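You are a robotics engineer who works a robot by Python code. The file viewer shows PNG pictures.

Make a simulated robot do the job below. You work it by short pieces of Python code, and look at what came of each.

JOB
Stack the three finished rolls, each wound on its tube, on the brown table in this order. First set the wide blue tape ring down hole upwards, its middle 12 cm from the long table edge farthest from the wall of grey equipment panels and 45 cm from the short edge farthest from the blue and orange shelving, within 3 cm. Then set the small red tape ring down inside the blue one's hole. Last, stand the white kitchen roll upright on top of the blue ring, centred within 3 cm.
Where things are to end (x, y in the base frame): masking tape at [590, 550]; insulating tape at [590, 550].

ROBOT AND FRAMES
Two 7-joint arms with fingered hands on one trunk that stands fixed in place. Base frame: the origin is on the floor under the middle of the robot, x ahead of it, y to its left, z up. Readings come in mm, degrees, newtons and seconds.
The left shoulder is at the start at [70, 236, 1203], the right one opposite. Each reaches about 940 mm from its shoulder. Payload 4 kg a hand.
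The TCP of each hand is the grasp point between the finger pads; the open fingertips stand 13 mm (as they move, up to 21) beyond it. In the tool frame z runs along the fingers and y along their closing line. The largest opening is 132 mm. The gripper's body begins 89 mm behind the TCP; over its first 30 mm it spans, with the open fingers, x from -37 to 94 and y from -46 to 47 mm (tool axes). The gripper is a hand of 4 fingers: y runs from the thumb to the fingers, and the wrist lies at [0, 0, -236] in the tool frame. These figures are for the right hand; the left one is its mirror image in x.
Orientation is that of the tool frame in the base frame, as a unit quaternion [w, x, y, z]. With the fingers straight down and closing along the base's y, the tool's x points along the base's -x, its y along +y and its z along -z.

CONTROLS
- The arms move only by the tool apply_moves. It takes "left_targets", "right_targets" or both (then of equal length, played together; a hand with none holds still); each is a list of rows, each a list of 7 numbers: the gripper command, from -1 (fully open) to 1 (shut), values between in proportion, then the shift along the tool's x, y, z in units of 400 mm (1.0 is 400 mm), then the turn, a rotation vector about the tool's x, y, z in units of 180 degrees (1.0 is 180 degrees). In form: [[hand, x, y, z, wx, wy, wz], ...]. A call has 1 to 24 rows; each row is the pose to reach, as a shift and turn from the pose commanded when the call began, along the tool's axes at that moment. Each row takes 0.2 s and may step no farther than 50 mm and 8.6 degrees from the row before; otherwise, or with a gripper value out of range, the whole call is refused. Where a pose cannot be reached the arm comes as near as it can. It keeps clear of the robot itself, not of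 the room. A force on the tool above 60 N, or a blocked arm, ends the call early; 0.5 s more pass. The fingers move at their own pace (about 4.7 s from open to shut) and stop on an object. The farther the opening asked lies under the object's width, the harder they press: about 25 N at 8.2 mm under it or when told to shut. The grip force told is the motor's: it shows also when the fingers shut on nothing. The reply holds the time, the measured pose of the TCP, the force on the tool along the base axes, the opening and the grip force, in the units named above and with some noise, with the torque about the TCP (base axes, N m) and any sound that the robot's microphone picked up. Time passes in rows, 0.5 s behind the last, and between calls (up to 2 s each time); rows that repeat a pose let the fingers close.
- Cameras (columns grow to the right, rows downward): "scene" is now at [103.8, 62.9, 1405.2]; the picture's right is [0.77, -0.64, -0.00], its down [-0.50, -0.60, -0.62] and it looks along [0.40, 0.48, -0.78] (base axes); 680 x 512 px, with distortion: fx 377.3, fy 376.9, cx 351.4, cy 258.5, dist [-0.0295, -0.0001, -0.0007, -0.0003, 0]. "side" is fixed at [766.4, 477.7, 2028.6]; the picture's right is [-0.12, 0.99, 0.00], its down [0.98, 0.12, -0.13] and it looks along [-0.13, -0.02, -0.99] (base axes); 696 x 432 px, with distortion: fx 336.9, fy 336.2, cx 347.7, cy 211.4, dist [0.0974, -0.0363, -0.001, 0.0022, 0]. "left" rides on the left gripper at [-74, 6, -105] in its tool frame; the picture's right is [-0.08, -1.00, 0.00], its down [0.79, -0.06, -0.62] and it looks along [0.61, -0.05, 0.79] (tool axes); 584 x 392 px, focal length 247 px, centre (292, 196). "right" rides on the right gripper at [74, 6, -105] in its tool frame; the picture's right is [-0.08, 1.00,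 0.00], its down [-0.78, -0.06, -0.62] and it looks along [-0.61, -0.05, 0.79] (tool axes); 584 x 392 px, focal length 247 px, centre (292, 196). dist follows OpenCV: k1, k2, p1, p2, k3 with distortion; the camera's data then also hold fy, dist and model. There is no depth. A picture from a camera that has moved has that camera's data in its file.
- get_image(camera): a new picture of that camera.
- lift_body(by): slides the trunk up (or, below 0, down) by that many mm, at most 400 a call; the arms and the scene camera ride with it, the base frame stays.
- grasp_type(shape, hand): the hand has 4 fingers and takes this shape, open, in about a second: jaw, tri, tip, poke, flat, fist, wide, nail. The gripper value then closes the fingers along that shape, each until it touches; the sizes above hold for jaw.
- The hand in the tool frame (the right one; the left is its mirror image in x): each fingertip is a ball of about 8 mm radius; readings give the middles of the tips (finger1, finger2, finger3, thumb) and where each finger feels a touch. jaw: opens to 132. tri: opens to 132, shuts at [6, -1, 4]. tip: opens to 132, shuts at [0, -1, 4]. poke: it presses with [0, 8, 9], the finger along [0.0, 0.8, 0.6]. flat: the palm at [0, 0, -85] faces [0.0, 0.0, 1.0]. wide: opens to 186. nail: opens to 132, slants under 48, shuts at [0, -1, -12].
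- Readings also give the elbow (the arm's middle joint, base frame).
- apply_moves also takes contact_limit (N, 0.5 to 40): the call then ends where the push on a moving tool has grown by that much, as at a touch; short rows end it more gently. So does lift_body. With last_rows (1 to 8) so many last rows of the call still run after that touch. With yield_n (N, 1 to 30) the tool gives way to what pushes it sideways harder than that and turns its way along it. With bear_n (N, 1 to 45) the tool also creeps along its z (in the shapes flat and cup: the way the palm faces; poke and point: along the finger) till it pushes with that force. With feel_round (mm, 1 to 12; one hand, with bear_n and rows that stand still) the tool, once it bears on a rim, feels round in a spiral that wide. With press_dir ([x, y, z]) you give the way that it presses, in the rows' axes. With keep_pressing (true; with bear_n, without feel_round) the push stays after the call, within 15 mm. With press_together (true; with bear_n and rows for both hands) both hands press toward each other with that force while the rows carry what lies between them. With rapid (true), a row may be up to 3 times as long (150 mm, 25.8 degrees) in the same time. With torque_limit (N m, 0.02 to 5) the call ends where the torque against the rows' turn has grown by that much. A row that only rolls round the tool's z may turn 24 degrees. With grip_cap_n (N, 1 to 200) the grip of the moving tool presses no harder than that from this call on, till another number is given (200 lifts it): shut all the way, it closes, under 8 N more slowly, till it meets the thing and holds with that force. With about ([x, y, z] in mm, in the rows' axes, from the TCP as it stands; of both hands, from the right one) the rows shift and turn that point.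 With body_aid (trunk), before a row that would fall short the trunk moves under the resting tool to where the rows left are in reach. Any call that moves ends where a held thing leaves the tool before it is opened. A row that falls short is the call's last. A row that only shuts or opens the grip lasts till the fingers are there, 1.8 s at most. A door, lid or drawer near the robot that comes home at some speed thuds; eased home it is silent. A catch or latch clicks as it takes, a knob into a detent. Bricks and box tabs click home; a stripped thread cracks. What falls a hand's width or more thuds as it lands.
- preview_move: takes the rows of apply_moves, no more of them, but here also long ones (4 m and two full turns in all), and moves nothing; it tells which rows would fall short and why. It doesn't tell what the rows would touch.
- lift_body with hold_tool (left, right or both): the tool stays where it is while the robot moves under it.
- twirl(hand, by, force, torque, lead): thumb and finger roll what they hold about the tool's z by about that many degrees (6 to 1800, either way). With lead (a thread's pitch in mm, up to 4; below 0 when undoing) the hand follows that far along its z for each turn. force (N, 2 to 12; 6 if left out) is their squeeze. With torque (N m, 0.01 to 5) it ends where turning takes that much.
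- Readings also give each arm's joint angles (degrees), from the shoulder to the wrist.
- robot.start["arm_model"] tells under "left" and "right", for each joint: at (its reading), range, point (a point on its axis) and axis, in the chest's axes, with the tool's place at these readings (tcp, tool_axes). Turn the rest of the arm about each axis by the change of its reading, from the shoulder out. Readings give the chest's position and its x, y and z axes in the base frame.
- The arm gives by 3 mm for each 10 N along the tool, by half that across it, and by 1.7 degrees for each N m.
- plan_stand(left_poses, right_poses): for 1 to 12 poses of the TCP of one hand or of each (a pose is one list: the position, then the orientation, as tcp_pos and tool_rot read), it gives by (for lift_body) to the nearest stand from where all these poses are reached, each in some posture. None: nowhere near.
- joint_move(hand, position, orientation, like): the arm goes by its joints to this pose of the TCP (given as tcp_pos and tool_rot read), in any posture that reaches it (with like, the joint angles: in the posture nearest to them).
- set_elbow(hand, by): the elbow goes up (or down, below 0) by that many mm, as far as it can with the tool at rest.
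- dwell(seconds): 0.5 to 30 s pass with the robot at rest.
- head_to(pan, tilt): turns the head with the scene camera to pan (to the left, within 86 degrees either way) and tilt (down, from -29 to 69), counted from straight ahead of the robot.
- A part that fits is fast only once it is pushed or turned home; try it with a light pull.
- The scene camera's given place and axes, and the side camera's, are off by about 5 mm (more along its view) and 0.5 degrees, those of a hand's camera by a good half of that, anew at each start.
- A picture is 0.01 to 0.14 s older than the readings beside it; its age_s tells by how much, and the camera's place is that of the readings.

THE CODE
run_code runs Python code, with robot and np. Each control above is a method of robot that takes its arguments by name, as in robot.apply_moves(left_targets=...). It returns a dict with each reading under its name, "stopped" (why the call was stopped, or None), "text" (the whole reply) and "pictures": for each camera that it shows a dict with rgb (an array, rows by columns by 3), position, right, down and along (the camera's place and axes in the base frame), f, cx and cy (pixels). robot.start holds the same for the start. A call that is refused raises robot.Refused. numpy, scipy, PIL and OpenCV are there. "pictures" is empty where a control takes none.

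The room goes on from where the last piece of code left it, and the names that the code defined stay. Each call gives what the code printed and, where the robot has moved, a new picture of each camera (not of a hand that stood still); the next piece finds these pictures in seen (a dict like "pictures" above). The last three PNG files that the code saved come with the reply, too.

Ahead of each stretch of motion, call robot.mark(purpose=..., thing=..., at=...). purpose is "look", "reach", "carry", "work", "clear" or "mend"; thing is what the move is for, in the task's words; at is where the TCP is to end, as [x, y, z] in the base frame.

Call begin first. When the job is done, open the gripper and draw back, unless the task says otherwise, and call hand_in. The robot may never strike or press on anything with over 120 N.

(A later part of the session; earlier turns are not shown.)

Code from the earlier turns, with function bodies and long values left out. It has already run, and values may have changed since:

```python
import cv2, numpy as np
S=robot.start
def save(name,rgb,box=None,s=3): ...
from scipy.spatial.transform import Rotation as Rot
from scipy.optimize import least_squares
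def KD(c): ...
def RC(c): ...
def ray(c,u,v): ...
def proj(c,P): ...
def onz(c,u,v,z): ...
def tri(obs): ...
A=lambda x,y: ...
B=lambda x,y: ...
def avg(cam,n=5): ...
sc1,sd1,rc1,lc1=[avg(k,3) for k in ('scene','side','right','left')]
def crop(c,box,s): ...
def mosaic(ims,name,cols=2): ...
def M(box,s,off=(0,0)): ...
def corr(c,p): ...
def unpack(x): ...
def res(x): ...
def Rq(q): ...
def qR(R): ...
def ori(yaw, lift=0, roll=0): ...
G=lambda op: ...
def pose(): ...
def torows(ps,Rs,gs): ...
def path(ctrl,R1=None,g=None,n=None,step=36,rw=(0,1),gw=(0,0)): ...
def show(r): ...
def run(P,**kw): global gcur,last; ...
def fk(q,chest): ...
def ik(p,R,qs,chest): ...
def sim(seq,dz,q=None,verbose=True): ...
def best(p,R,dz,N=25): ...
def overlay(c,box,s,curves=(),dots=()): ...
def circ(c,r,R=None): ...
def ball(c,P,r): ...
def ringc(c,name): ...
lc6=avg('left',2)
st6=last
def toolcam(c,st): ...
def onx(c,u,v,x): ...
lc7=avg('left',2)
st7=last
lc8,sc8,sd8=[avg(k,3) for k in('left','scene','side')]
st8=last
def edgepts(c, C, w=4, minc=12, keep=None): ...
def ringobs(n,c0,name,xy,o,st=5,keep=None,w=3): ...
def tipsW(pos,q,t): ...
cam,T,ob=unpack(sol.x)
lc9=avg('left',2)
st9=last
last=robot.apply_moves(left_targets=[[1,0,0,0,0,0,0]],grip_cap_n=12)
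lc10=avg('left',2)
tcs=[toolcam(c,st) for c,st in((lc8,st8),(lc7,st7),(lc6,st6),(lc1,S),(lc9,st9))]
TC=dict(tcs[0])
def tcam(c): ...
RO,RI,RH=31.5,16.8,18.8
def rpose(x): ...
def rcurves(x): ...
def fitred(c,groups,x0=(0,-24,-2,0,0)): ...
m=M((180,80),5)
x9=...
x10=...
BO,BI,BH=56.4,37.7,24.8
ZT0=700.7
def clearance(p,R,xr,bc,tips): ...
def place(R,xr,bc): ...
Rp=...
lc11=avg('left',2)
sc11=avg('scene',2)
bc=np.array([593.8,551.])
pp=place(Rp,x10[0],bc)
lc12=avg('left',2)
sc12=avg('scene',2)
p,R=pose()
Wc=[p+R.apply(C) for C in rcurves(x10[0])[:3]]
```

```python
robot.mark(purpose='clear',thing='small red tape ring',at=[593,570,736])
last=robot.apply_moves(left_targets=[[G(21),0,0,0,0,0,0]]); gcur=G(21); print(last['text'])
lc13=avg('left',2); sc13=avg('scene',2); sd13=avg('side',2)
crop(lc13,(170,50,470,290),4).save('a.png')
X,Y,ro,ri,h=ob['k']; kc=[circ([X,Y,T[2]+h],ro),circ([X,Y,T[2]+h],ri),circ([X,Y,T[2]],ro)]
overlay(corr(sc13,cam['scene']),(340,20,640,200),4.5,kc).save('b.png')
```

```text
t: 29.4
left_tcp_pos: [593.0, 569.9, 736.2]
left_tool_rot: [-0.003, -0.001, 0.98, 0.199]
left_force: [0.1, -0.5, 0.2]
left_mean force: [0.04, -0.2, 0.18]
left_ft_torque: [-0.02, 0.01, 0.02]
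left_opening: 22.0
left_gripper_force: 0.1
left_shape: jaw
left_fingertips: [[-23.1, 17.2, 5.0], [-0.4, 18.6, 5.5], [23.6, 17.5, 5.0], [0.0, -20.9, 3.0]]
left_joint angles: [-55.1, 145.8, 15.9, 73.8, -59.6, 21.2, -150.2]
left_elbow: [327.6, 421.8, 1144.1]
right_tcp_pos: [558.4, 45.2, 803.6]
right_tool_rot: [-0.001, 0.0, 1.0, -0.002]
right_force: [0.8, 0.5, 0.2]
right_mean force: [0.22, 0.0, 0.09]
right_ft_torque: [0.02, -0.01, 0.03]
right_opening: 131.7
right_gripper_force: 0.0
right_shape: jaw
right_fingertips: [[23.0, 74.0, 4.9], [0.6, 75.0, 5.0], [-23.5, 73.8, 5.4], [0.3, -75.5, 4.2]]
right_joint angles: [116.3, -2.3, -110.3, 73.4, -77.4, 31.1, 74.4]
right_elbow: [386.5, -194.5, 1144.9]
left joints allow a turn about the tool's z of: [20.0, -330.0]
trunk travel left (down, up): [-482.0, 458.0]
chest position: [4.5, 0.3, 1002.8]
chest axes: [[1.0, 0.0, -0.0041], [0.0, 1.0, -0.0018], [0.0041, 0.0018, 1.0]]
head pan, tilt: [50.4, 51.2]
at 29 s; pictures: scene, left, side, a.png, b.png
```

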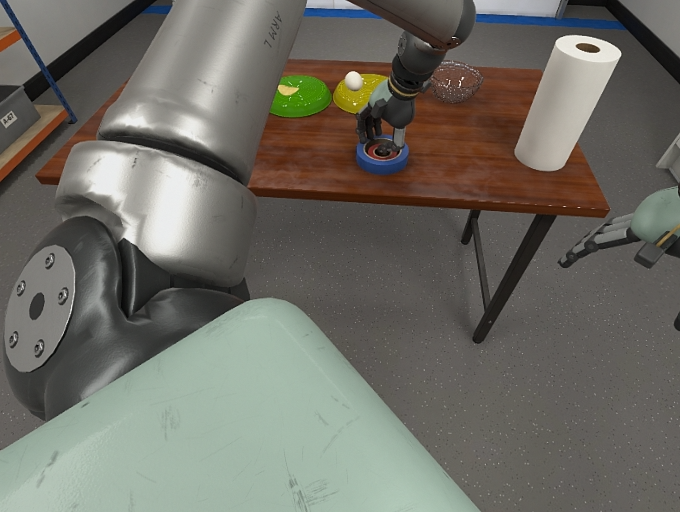

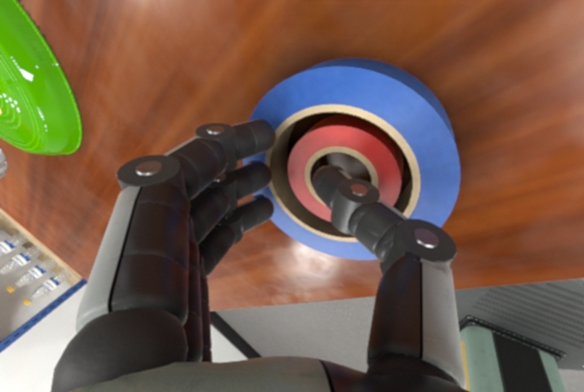

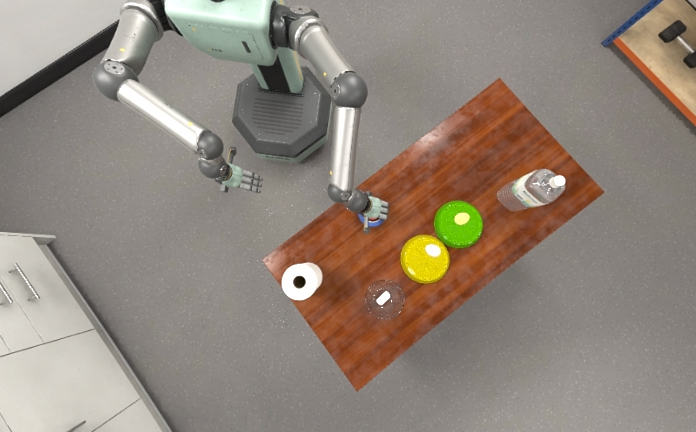

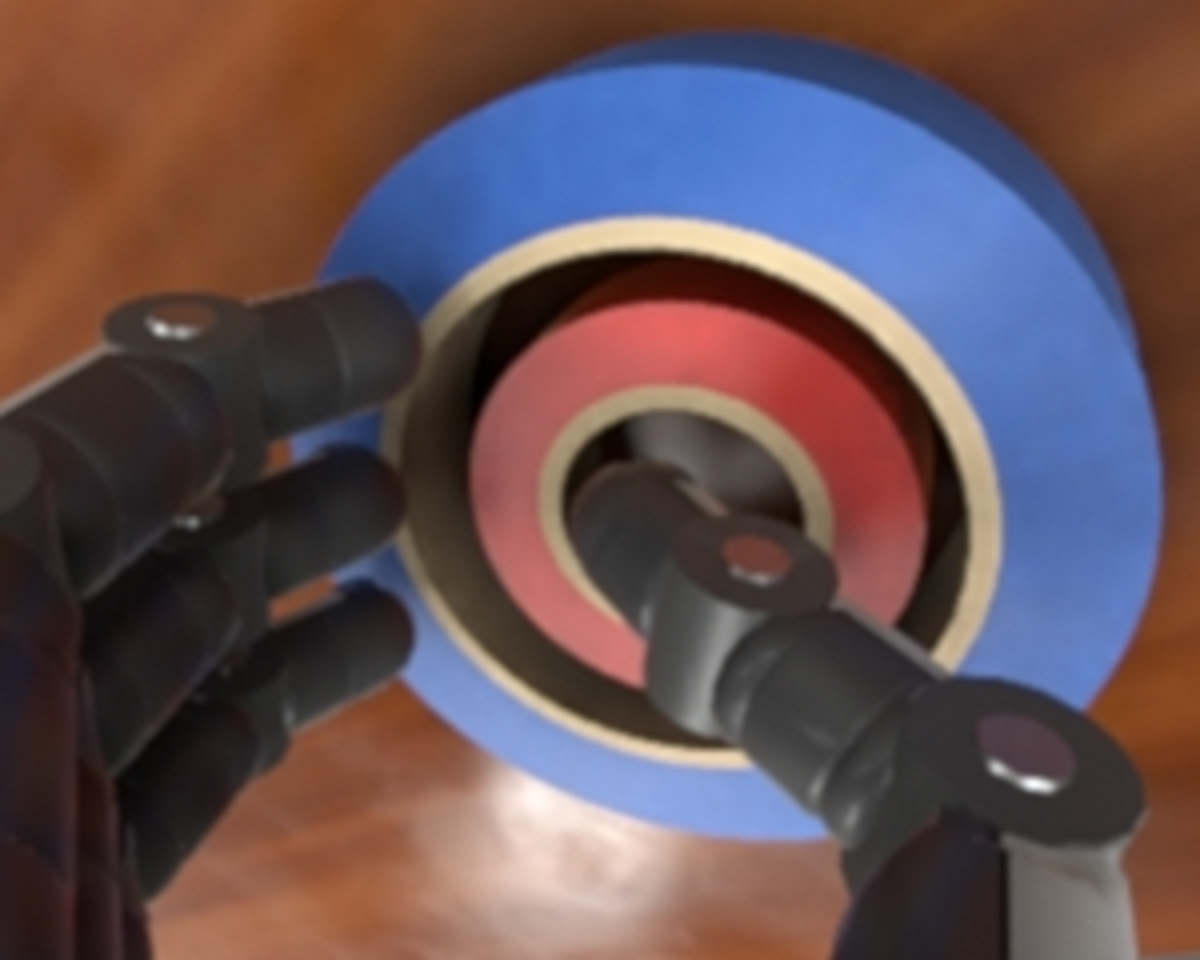

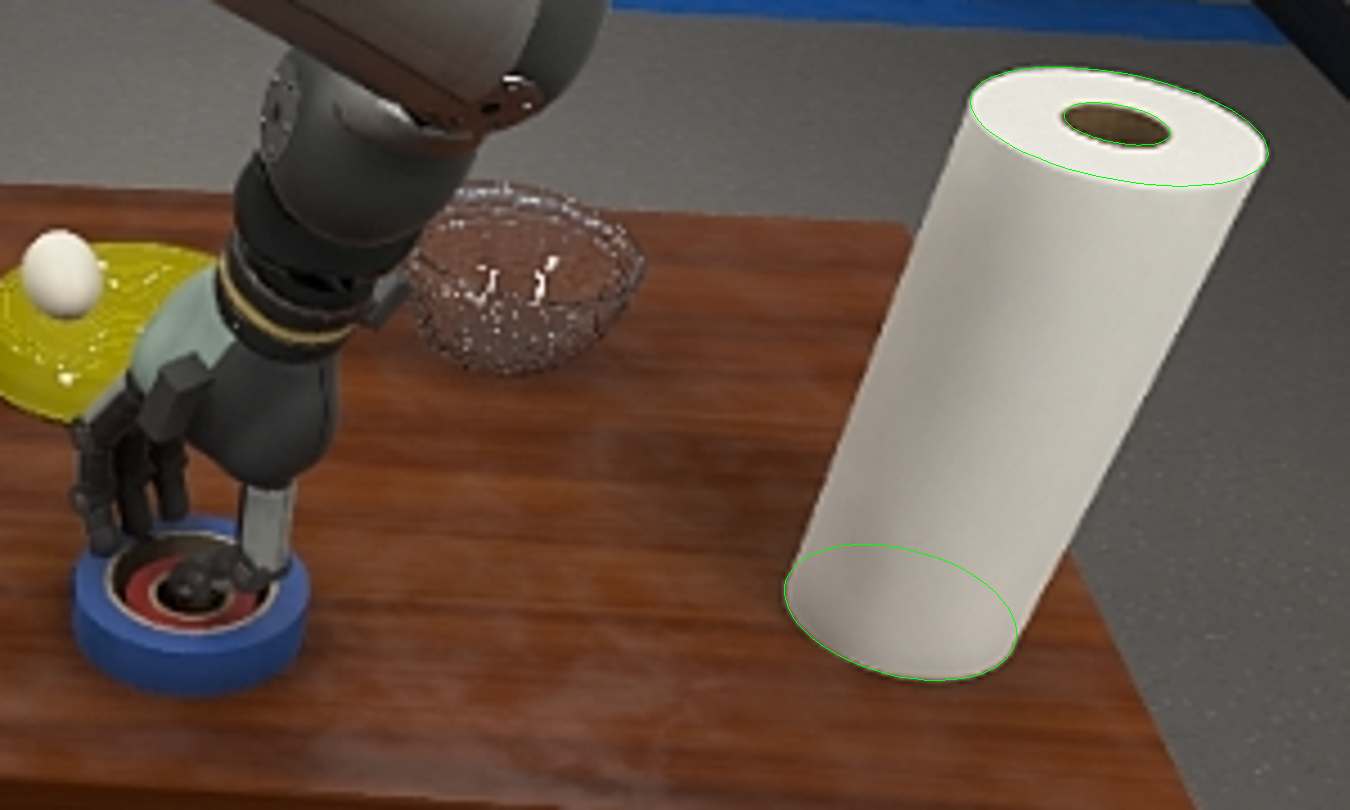

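```python
kc0=ob['k'][:2].copy()
def grasp_roll(R,xy,z): return np.r_[xy,z]-R.apply([0,-1.5,4.5])
ok=False
for yaw,lf in((-10,68),(-8,64),(-5,60)):
    Rk=ori(yaw,lf); pk=grasp_roll(Rk,kc0,878); az=Rk.apply([0,0,1]); ah=np.r_[az[:2],0]/np.linalg.norm(az[:2])
    pre=pk-90*ah+[0,0,8]
    p,R=pose()
    Pth=path([p+[0,0,45],p+[5,-15,110],(650,410,885),pre-60*ah,pre],Rk,n=18,rw=(.06,.95))
    Pth=(Pth[0],Pth[1],[gcur if q[2]<775 else -1. for q in Pth[0]])
    Rt=ori(10,lf); pt=grasp_roll(Rt,bc,878+BH)
    ex=[(pk,Rk),(pk+[-10,5,50],Rk),(pt+[0,0,25],Rt),(pt,Rt),(pt+[-85,-15,75],Rt)]
    pv=robot.preview_move(left_targets=torows(Pth[0]+[e[0] for e in ex],Pth[1]+[e[1] for e in ex],Pth[2]+[-1]*len(ex))); print(yaw,lf,pk,pv['text'])
    if 'left hand would fall short' not in pv: ok=True;break
if ok:
    robot.mark(purpose='reach',thing='white kitchen roll',at=[float(v) for v in pk])
    run(Pth)
    lc14=avg('left',2); sc14=avg('scene',2); p,R=pose()
    overlay(tcam(lc14),(0,0,584,392),2.3,[R.inv().apply(C-p) for C in kc]).save('a.png')
    overlay(corr(sc14,cam['scene']),(340,20,640,200),4.5,kc).save('b.png')
```

```text
-10 68 [870.06 337.29 879.69] every row is in reach
left fingertips at the last pose, as now bent (base frame): [[515.0, 557.0, 998.0], [506.0, 557.0, 977.0], [498.0, 554.0, 956.0], [511.0, 517.0, 978.0]]
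stopped None
t 33.5
left_tcp_pos [782.1, 353.7, 887.8]
left_tool_rot [0.557, 0.072, 0.826, -0.049]
left_force [0.8, 0.7, -0.2]
left_ft_torque [-0.01, 0.02, -0.02]
left_opening 132.0
left_gripper_force 0.1
left_shape jaw
left_fingertips [[-23.3, 74.9, 4.5], [0.0, 74.3, 5.4], [23.1, 73.5, 5.1], [-0.1, -76.2, 4.2]]
left_joint angles [-48.1, 127.9, 27.9, 96.7, -1.5, -14.6, -149.8]
left_elbow [255.2, 501.3, 1134.1]
left joints allow a turn about the tool's z of [40.0, -330.0]
chest position [4.3, 0.4, 1002.8]
at 33 s; pictures: scene, left, side, a.png, b.png
```

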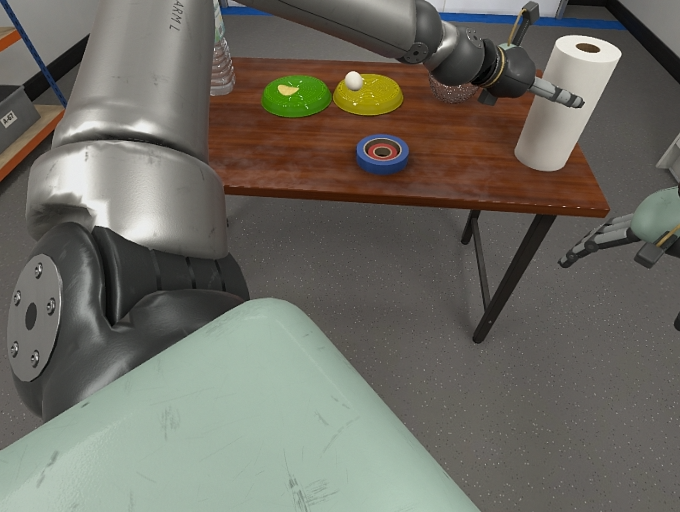

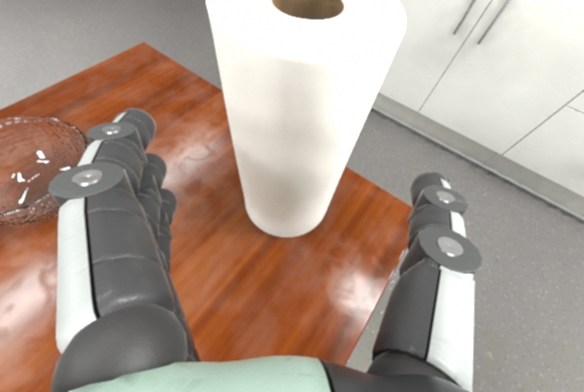

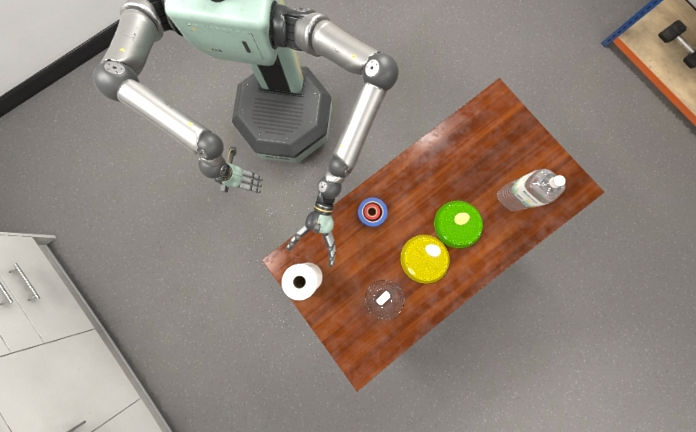

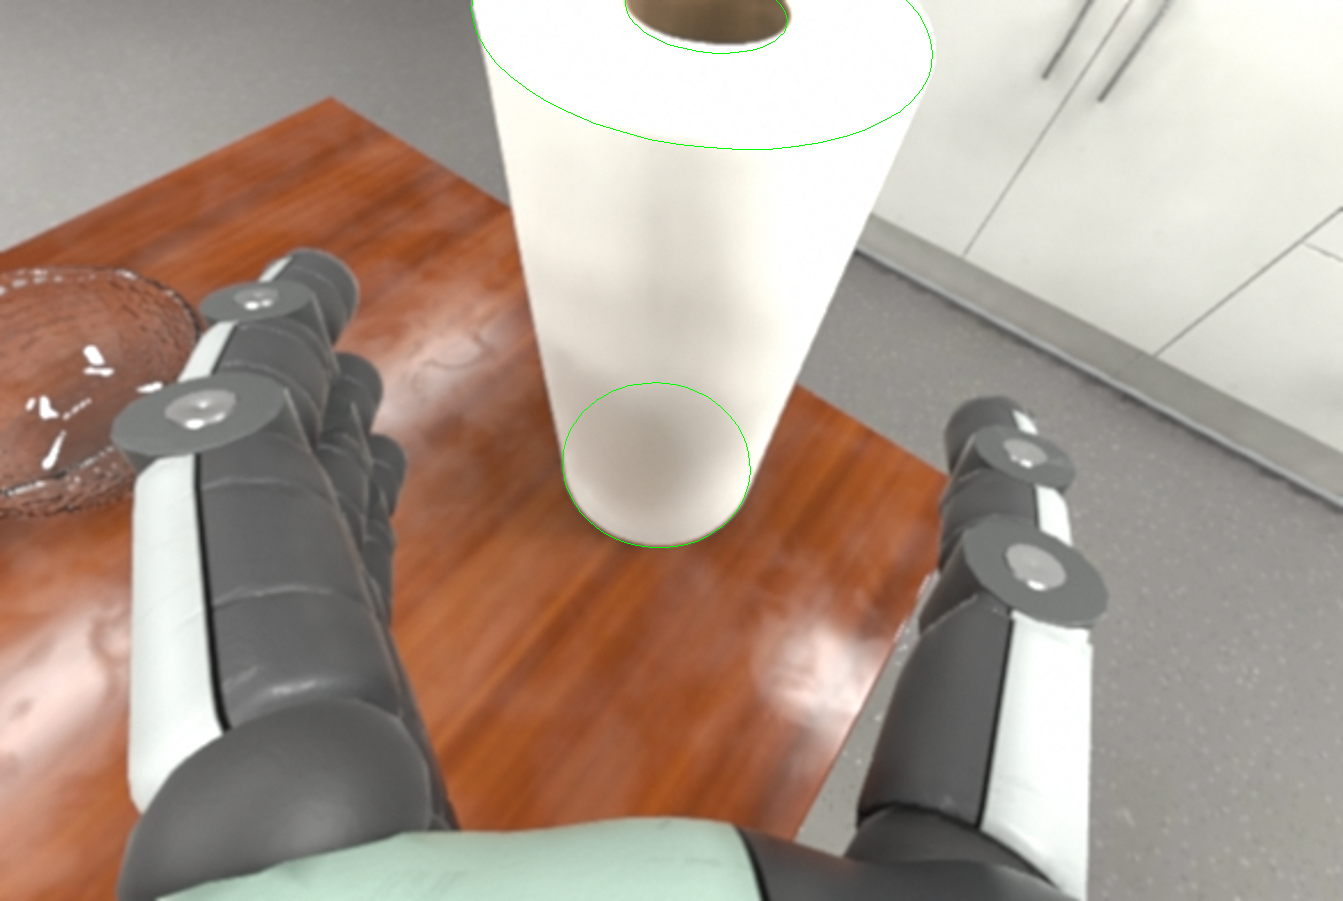

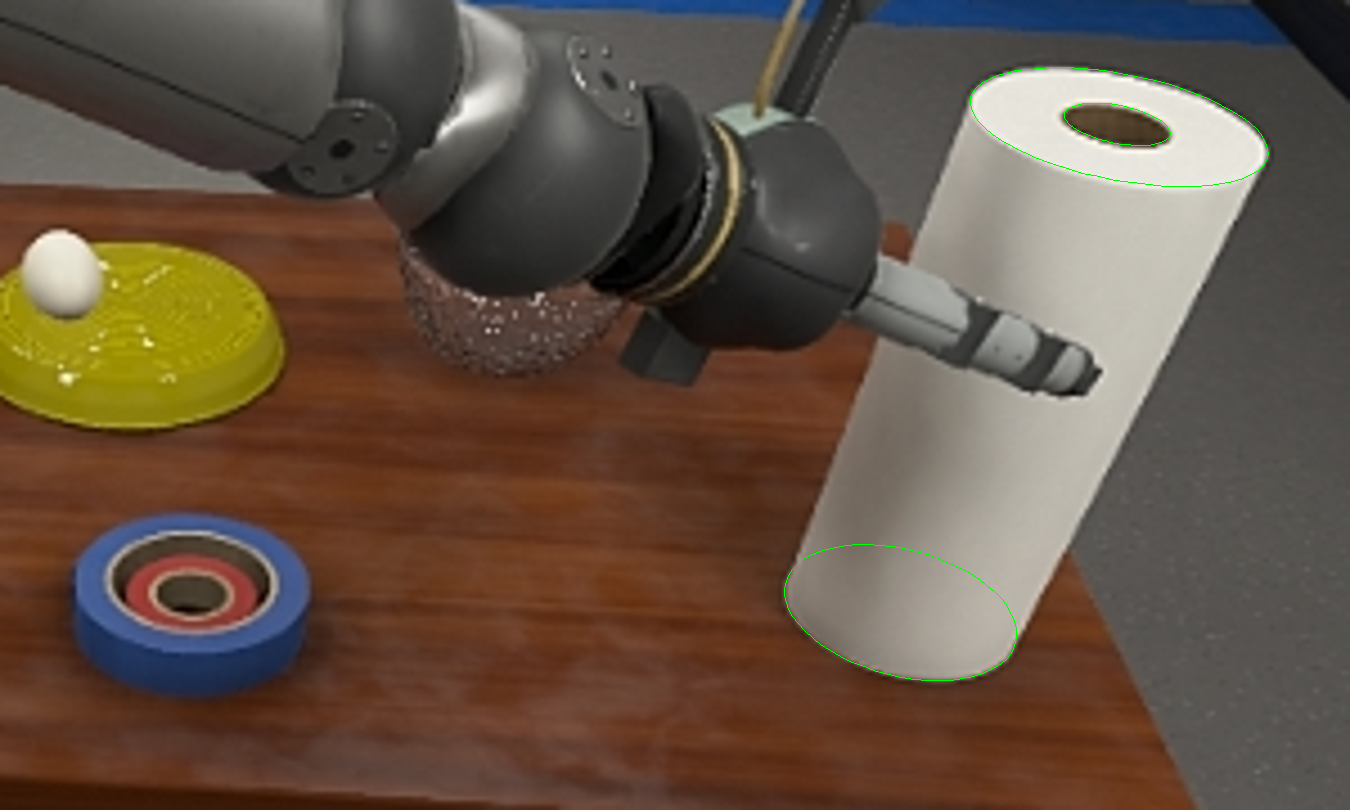

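```python
pk=grasp_roll(Rk,kc0+[0.5,-0.6],878)
robot.mark(purpose='reach',thing='white kitchen roll',at=[float(v) for v in pk])
ps,Rs,gs=path([pk],Rk,n=8)
run((ps+[pk],Rs+[Rk],gs+[G(92)]),grip_cap_n=16)
lc15=avg('left',2); sc15=avg('scene',2); p,R=pose(); st15=last
overlay(tcam(lc15),(0,0,584,392),2.3,[R.inv().apply(C-p) for C in kc]).save('a.png')
overlay(corr(sc15,cam['scene']),(340,20,640,200),4.5,kc).save('b.png')
```

```text
stopped None
t 36.8
left_tcp_pos [870.9, 335.5, 878.0]
left_tool_rot [0.557, 0.072, 0.826, -0.051]
left_force [-1.2, -0.4, -0.9]
left_ft_torque [-0.02, -0.02, -0.01]
left_opening 103.9
left_gripper_force 16.4
left_shape jaw
left_fingertips [[-23.0, 55.8, 5.5], [0.4, 57.8, 6.0], [22.3, 56.3, 6.0], [0.0, -59.8, 4.2]]
left_touch [[-21.6, 50.3, 2.6], [-0.8, 51.1, 5.0], [22.5, 50.1, 7.8], [0.6, -53.7, 2.6]]
left_joint angles [-60.6, 141.2, 32.5, 75.5, 0.9, -7.7, -142.3]
left_elbow [327.7, 440.4, 1119.4]
left joints allow a turn about the tool's z of [30.0, -320.0]
chest position [4.7, 0.2, 1002.8]
at 37 s; pictures: scene, left, side, a.png, b.png
```

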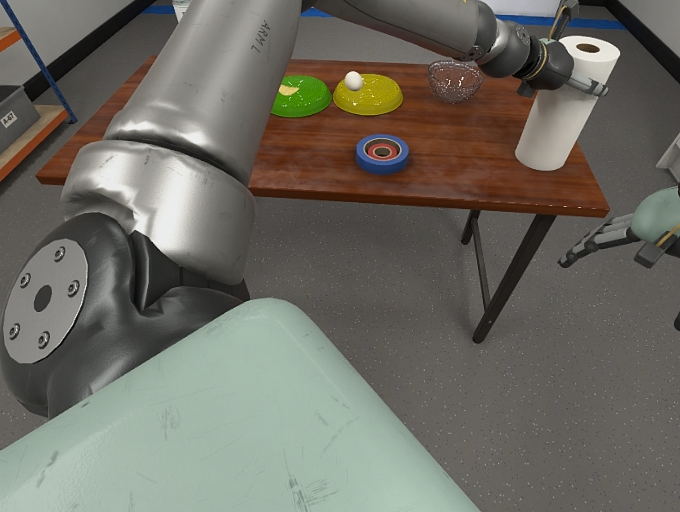

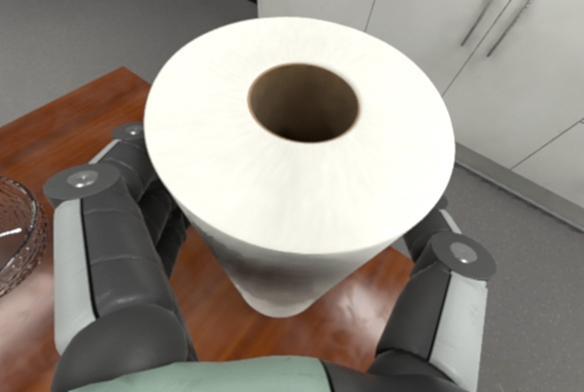

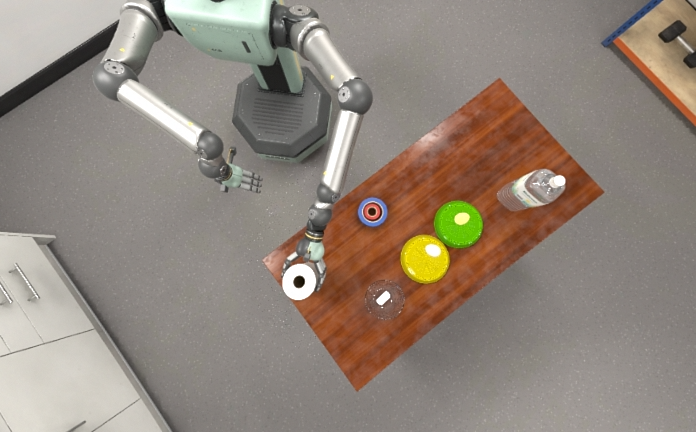

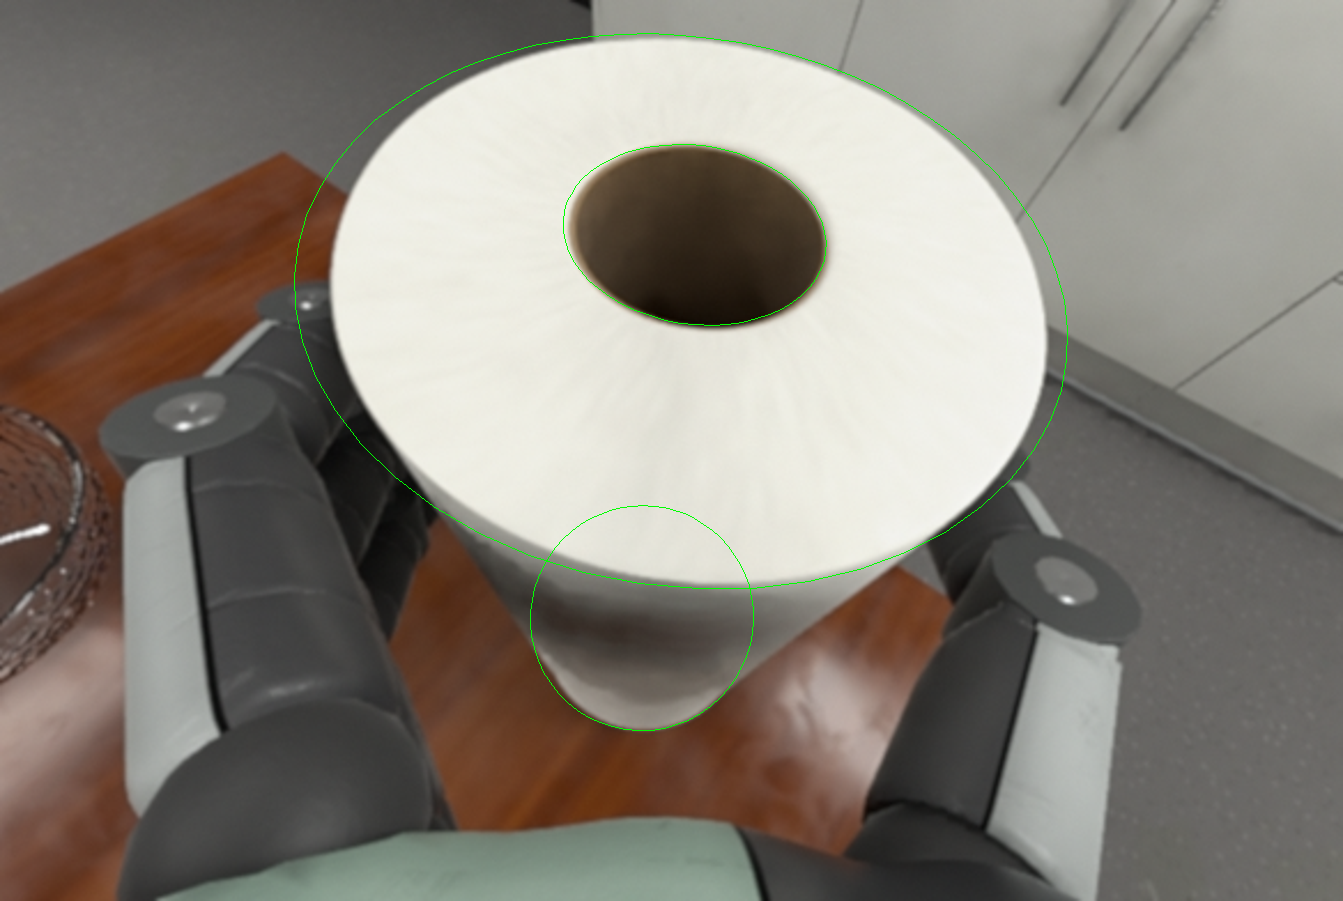

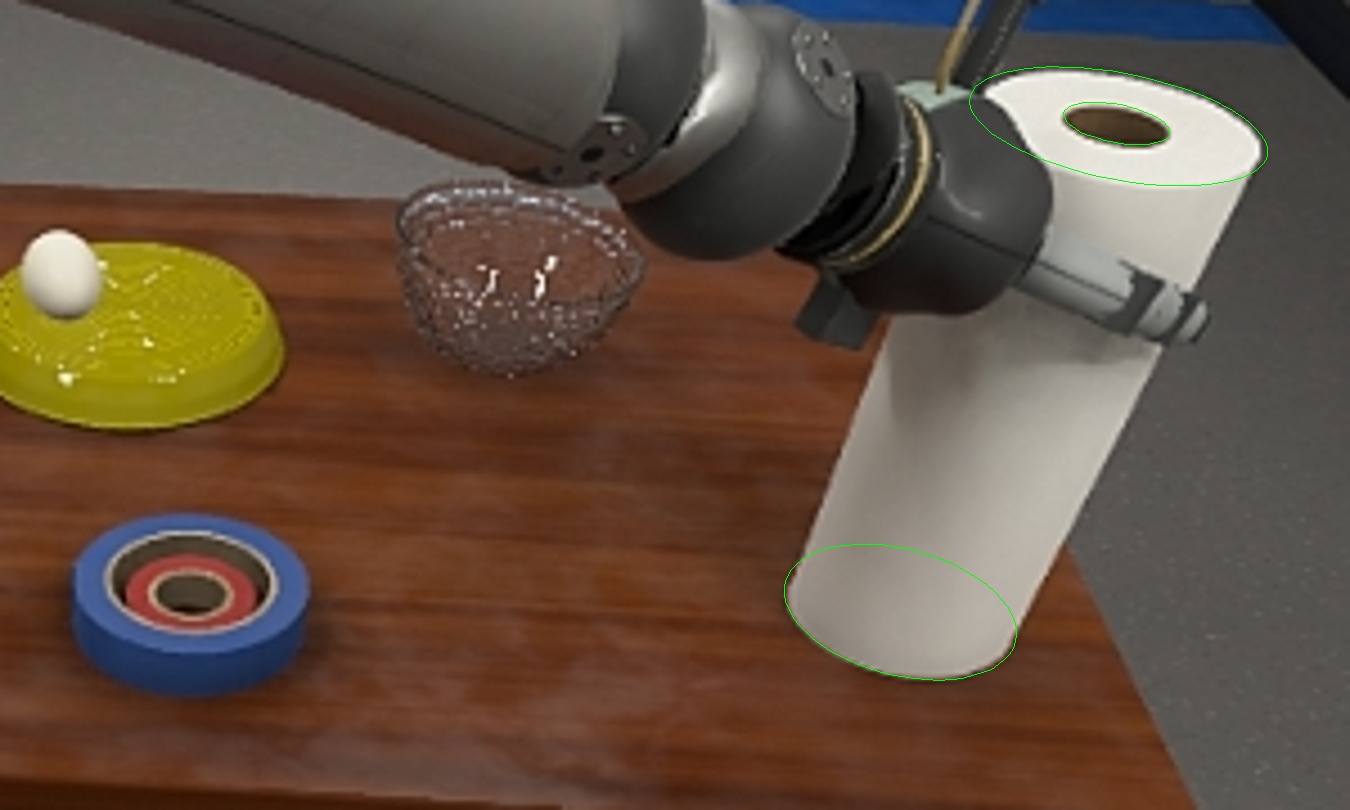

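```python
pg,Rg=pose()
kt=[Rg.inv().apply(C-pg) for C in kc]; kb=Rg.inv().apply(np.r_[kc0+[0.3,-0.5],ZT0]-pg)
Rt=Rot.from_euler('z',18,degrees=True)*Rg
bc=np.array([594.3,550.8]); pt=np.r_[bc,ZT0+BH]-Rt.apply(kb); print(pt)
Pth=path([pg+[-3,2,45],pg+[-30,22,68],(730,445,952),pt+[20,-15,48],pt+[0,0,35],pt+[0,0,11]],Rt,n=19,rw=(.1,.9))
pv=robot.preview_move(left_targets=torows(Pth[0]+[pt],Pth[1]+[Rt],Pth[2]+[gcur])); print(pv['text'])
if 'left hand would fall short' not in pv:
    robot.mark(purpose='carry',thing='white kitchen roll',at=[float(v) for v in pt])
    run(Pth)
    lc16=avg('left',2); sc16=avg('scene',2); p,R=pose()
    overlay(tcam(lc16),(0,0,584,392),2.3,kt).save('a.png')
    overlay(corr(sc16,cam['scene']),(280,0,480,190),6,[p+R.apply(C) for C in kt]+ringc(None,'b3')[:1]).save('b.png')
```

```text
[590.87 550.64 902.8 ]
every row is in reach
left fingertips at the last pose, as now bent (base frame): [[596.0, 608.0, 924.0], [588.0, 609.0, 902.0], [579.0, 606.0, 881.0], [602.0, 492.0, 903.0]]
stopped None
t 41.1
left_tcp_pos [590.7, 551.1, 914.5]
left_tool_rot [0.56, -0.056, 0.825, 0.038]
left_force [0.6, -0.8, -2.1]
left_ft_torque [-0.02, 0.0, 0.0]
left_opening 93.7
left_gripper_force 3.8
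left_shape jaw
left_fingertips [[-23.5, 53.0, 5.1], [-0.1, 55.3, 5.5], [23.1, 53.9, 5.6], [0.2, -62.0, 2.6]]
left_touch [[-22.0, 47.3, 3.3], [1.6, 49.8, 4.3], [21.9, 48.4, 5.9], [-0.8, -55.0, 0.6]]
left_joint angles [-53.7, 75.8, 68.2, 117.8, -38.6, -21.9, -172.4]
left_elbow [28.9, 578.1, 957.6]
left joints allow a turn about the tool's z of [0.0, -350.0]
chest position [3.7, 2.4, 1003.2]
at 41 s; pictures: scene, left, side, a.png, b.png
```

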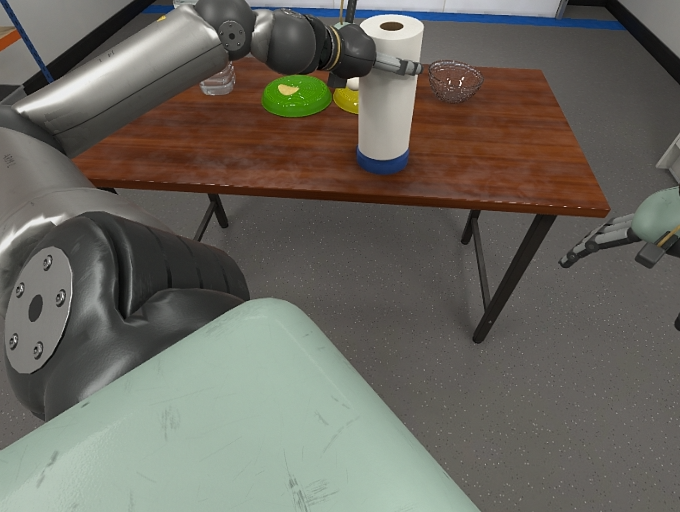

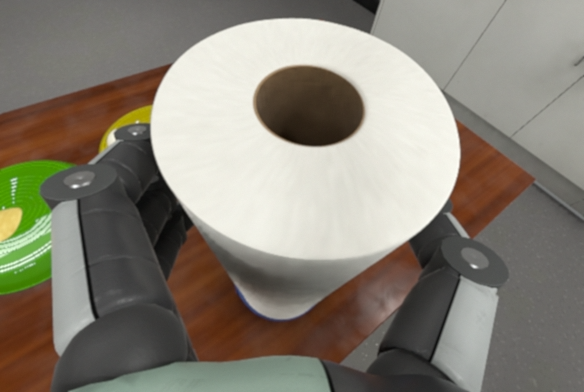

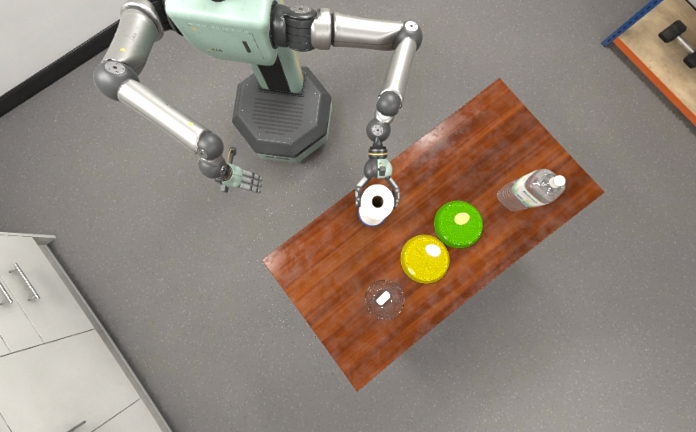

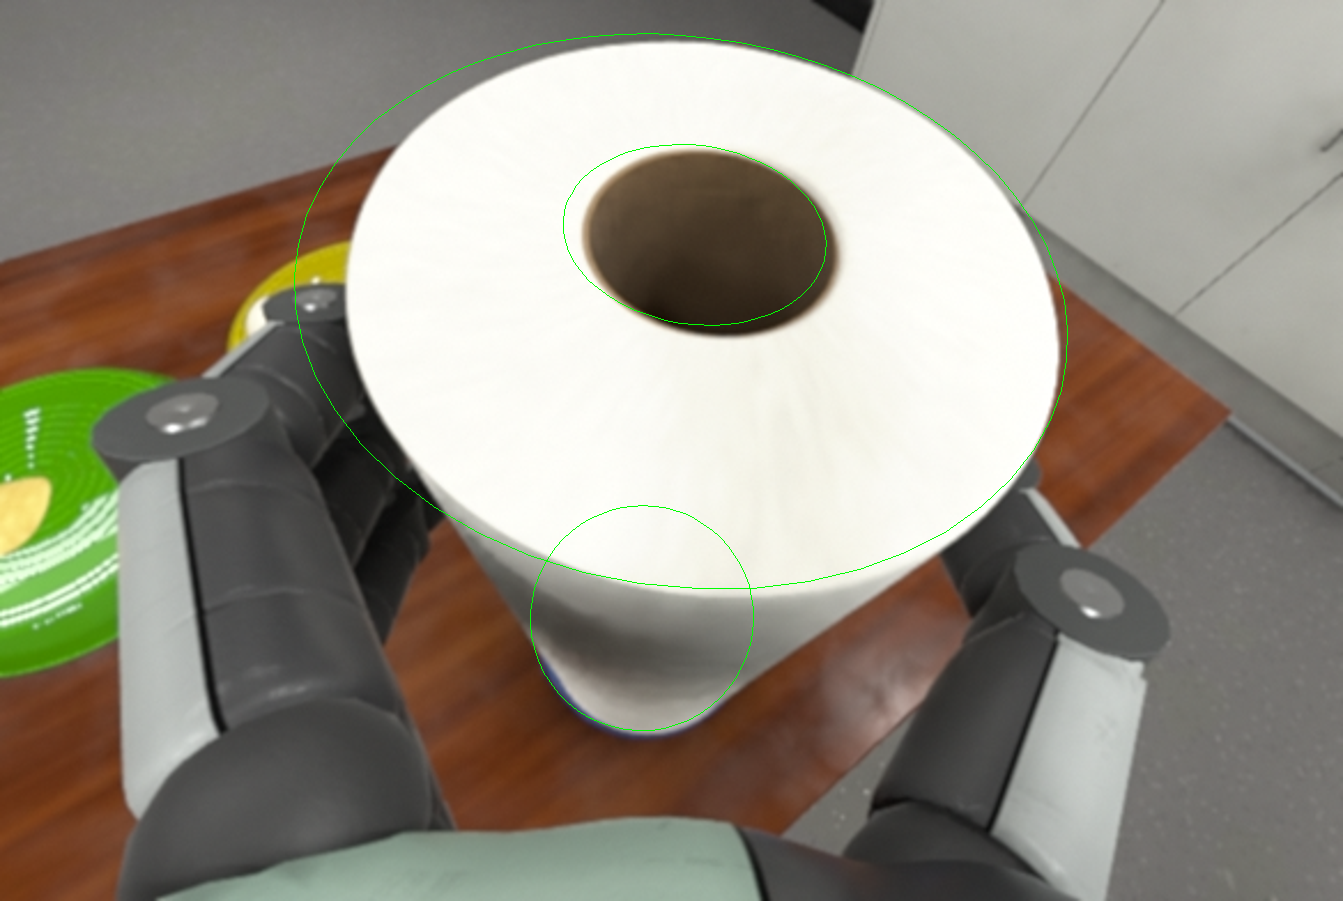

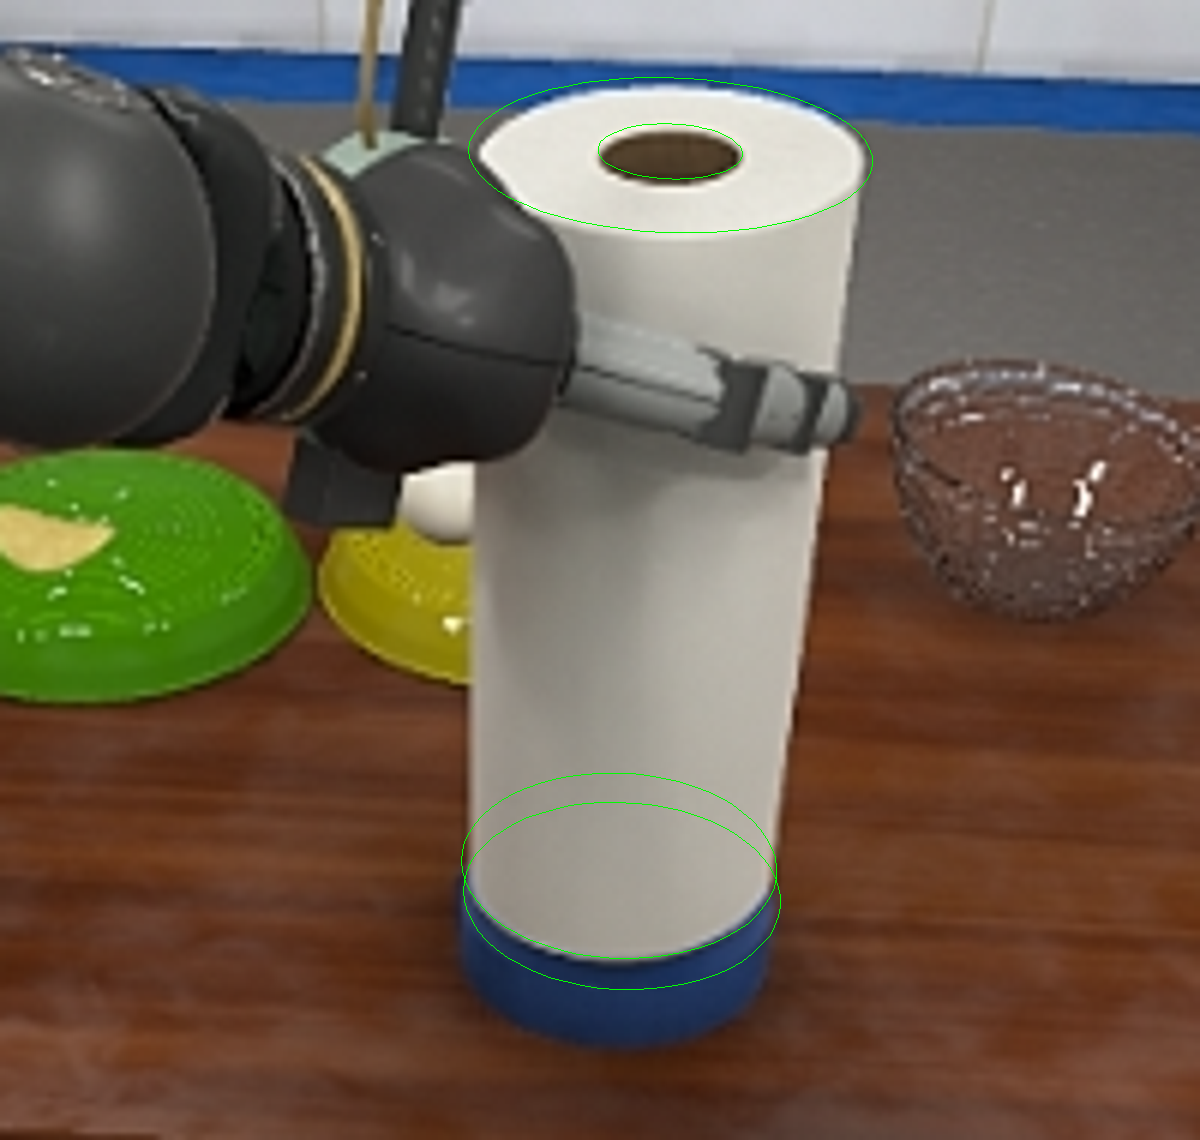

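```python
Pth=path([pt+[-0.3,2,-3]],Rt,n=5)
pv=robot.preview_move(left_targets=torows(*Pth)); print(pv['text'])
if 'left hand would fall short' not in pv:
    run(Pth,contact_limit=3.5)
    sc17=avg('scene',2); crop(sc17,(280,0,480,190),6).save('b.png')
```

```text
every row is in reach
left fingertips at the last pose, as now bent (base frame): [[596.0, 607.0, 920.0], [587.0, 607.0, 899.0], [578.0, 605.0, 878.0], [601.0, 491.0, 900.0]]
stopped stopped in row 5 (left hand): the force on the tool changed by as much as was asked; the commanded pose now lies on the row's line, as far along as the tool got
t 42.9
left_tcp_pos [590.2, 551.8, 903.1]
left_tool_rot [0.557, -0.057, 0.828, 0.035]
left_force [-0.1, -1.2, 1.3]
left_ft_torque [0.09, 0.0, -0.02]
left_opening 93.1
left_gripper_force 4.3
left_shape jaw
left_fingertips [[-23.5, 53.0, 5.1], [-0.1, 55.3, 5.5], [23.1, 53.9, 5.6], [-0.5, -60.3, 4.4]]
left_touch [[-22.0, 47.1, 2.9], [1.2, 49.6, 4.4], [23.3, 47.4, 5.7], [-0.7, -52.9, 0.9]]
left_joint angles [-60.1, 76.0, 70.9, 117.7, -35.1, -21.6, -172.4]
left_elbow [30.4, 581.2, 964.9]
left joints allow a turn about the tool's z of [0.0, -350.0]
chest position [2.5, 1.4, 1004.2]
at 43 s; pictures: scene, left, side, b.png
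```

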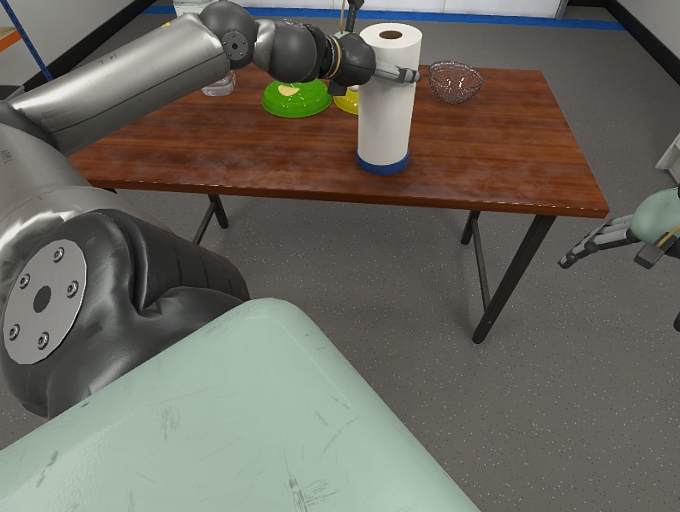

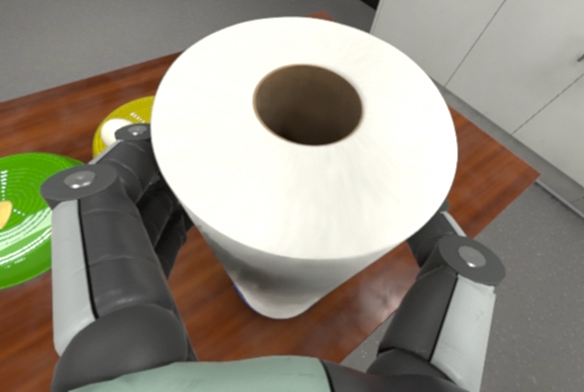

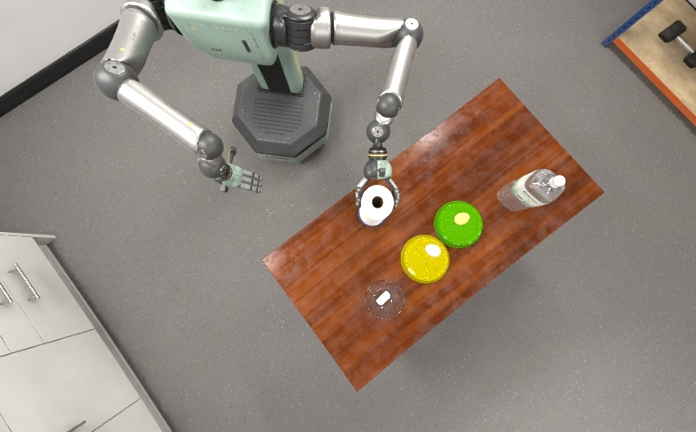

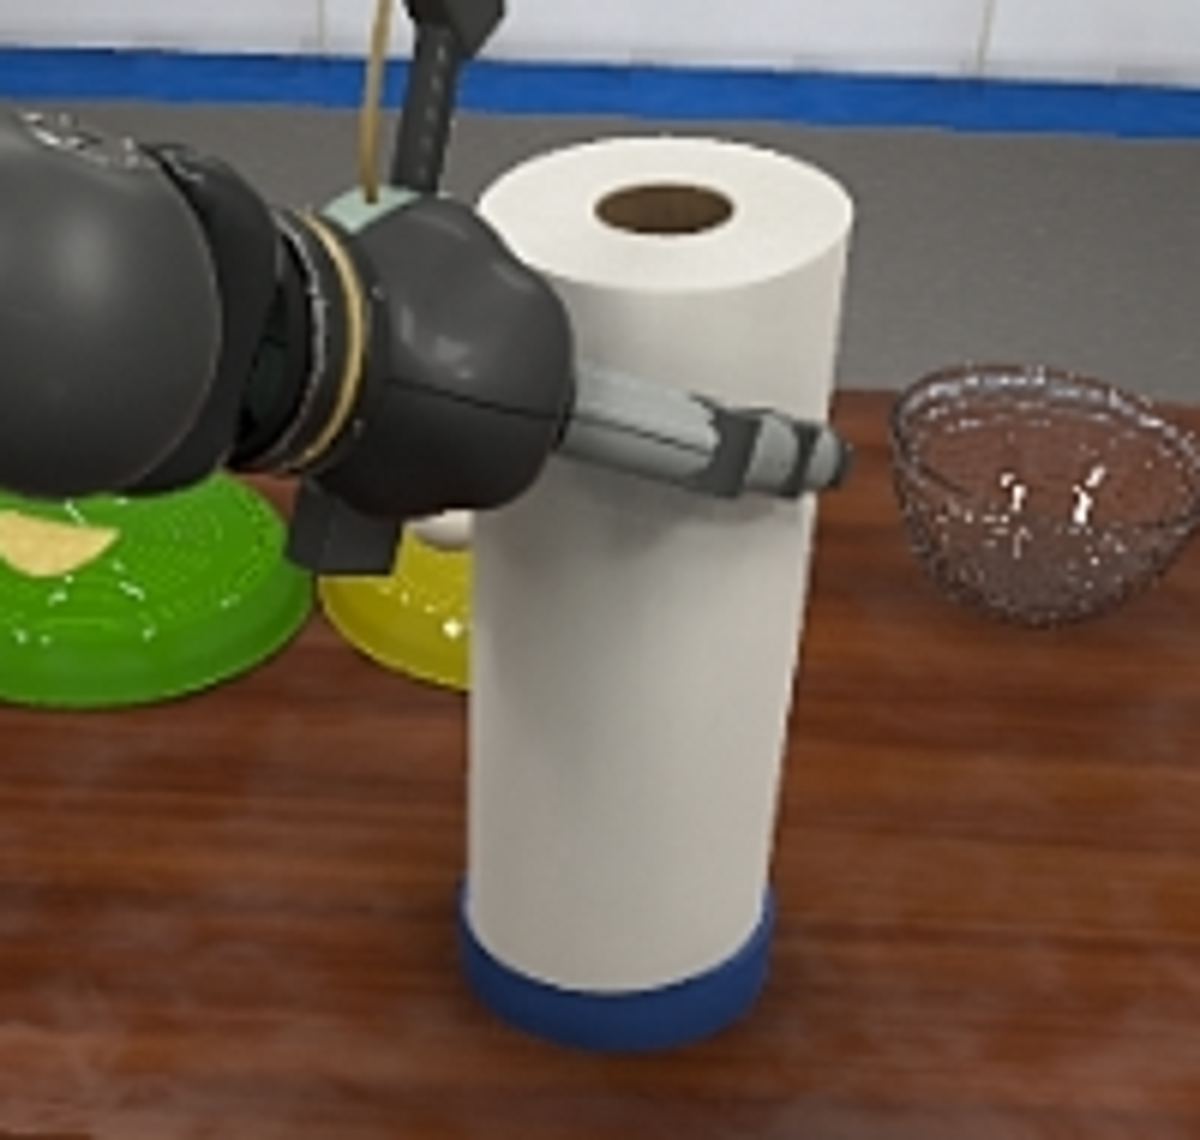

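```python
p,R=pose(); az=R.apply([0,0,1]); ah=np.r_[az[:2],0]/np.linalg.norm(az[:2]); good=None
for back,up,dl in((120,100,12),(110,120,18),(100,130,8),(80,140,0)):
    end=p-back*ah+[0,0,up]; Re=ori(7.7,68-dl)
    Pth=path([end],Re,n=11,rw=(.35,1),g=-1.)
    pv=robot.preview_move(left_targets=torows(*Pth)); print(back,up,pv['text'])
    if 'left hand would fall short' not in pv: good=(end,Re); break
if good:
    robot.mark(purpose='clear',thing='white kitchen roll',at=[float(v) for v in end])
    last=robot.apply_moves(left_targets=[[-1,0,0,0,0,0,0]]); gcur=-1.; show(last)
    if last['left_opening']>128 and not any(t is not None for t in last.get('left_touch',[])):
        run(path([end],Re,n=11,rw=(.35,1)))
```

```text
120 100 every row is in reach
left fingertips at the last pose, as now bent (base frame): [[480.0, 590.0, 1019.0], [467.0, 591.0, 1000.0], [454.0, 588.0, 981.0], [482.0, 476.0, 1000.0]]
stopped None
t 44.6
left_tcp_pos [588.4, 552.7, 903.8]
left_tool_rot [0.557, -0.057, 0.828, 0.034]
left_force [0.1, -0.7, 0.8]
left_mean force [-0.01, -0.14, 0.63]
left_ft_torque [0.03, -0.01, -0.01]
left_opening 131.1
left_gripper_force 0.1
left_shape jaw
left_fingertips [[-23.2, 73.1, 6.6], [0.5, 74.0, 5.0], [23.3, 74.0, 5.1], [0.0, -76.1, 3.4]]
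left_joint angles [-60.1, 75.8, 70.9, 117.7, -35.2, -21.4, -172.4]
left_elbow [26.7, 582.0, 966.8]
left joints allow a turn about the tool's z of [0.0, -350.0]
chest position [2.7, 1.6, 1004.2]
stopped None
t 47.3
left_tcp_pos [471.7, 533.8, 1003.5]
left_tool_rot [0.47, -0.06, 0.88, 0.033]
left_force [0.9, -0.6, 0.3]
left_ft_torque [0.04, -0.02, -0.02]
left_opening 131.2
left_gripper_force 0.1
left_shape jaw
left_fingertips [[-23.2, 73.1, 6.6], [0.5, 74.0, 5.0], [23.3, 74.0, 5.1], [0.0, -76.1, 3.4]]
left_joint angles [-55.5, 77.1, 103.7, 124.8, -83.8, -6.3, -153.3]
left_elbow [25.5, 580.8, 983.6]
left joints allow a turn about the tool's z of [10.0, -320.0]
chest position [1.5, 2.3, 1004.7]
at 47 s; pictures: scene, left, side
```

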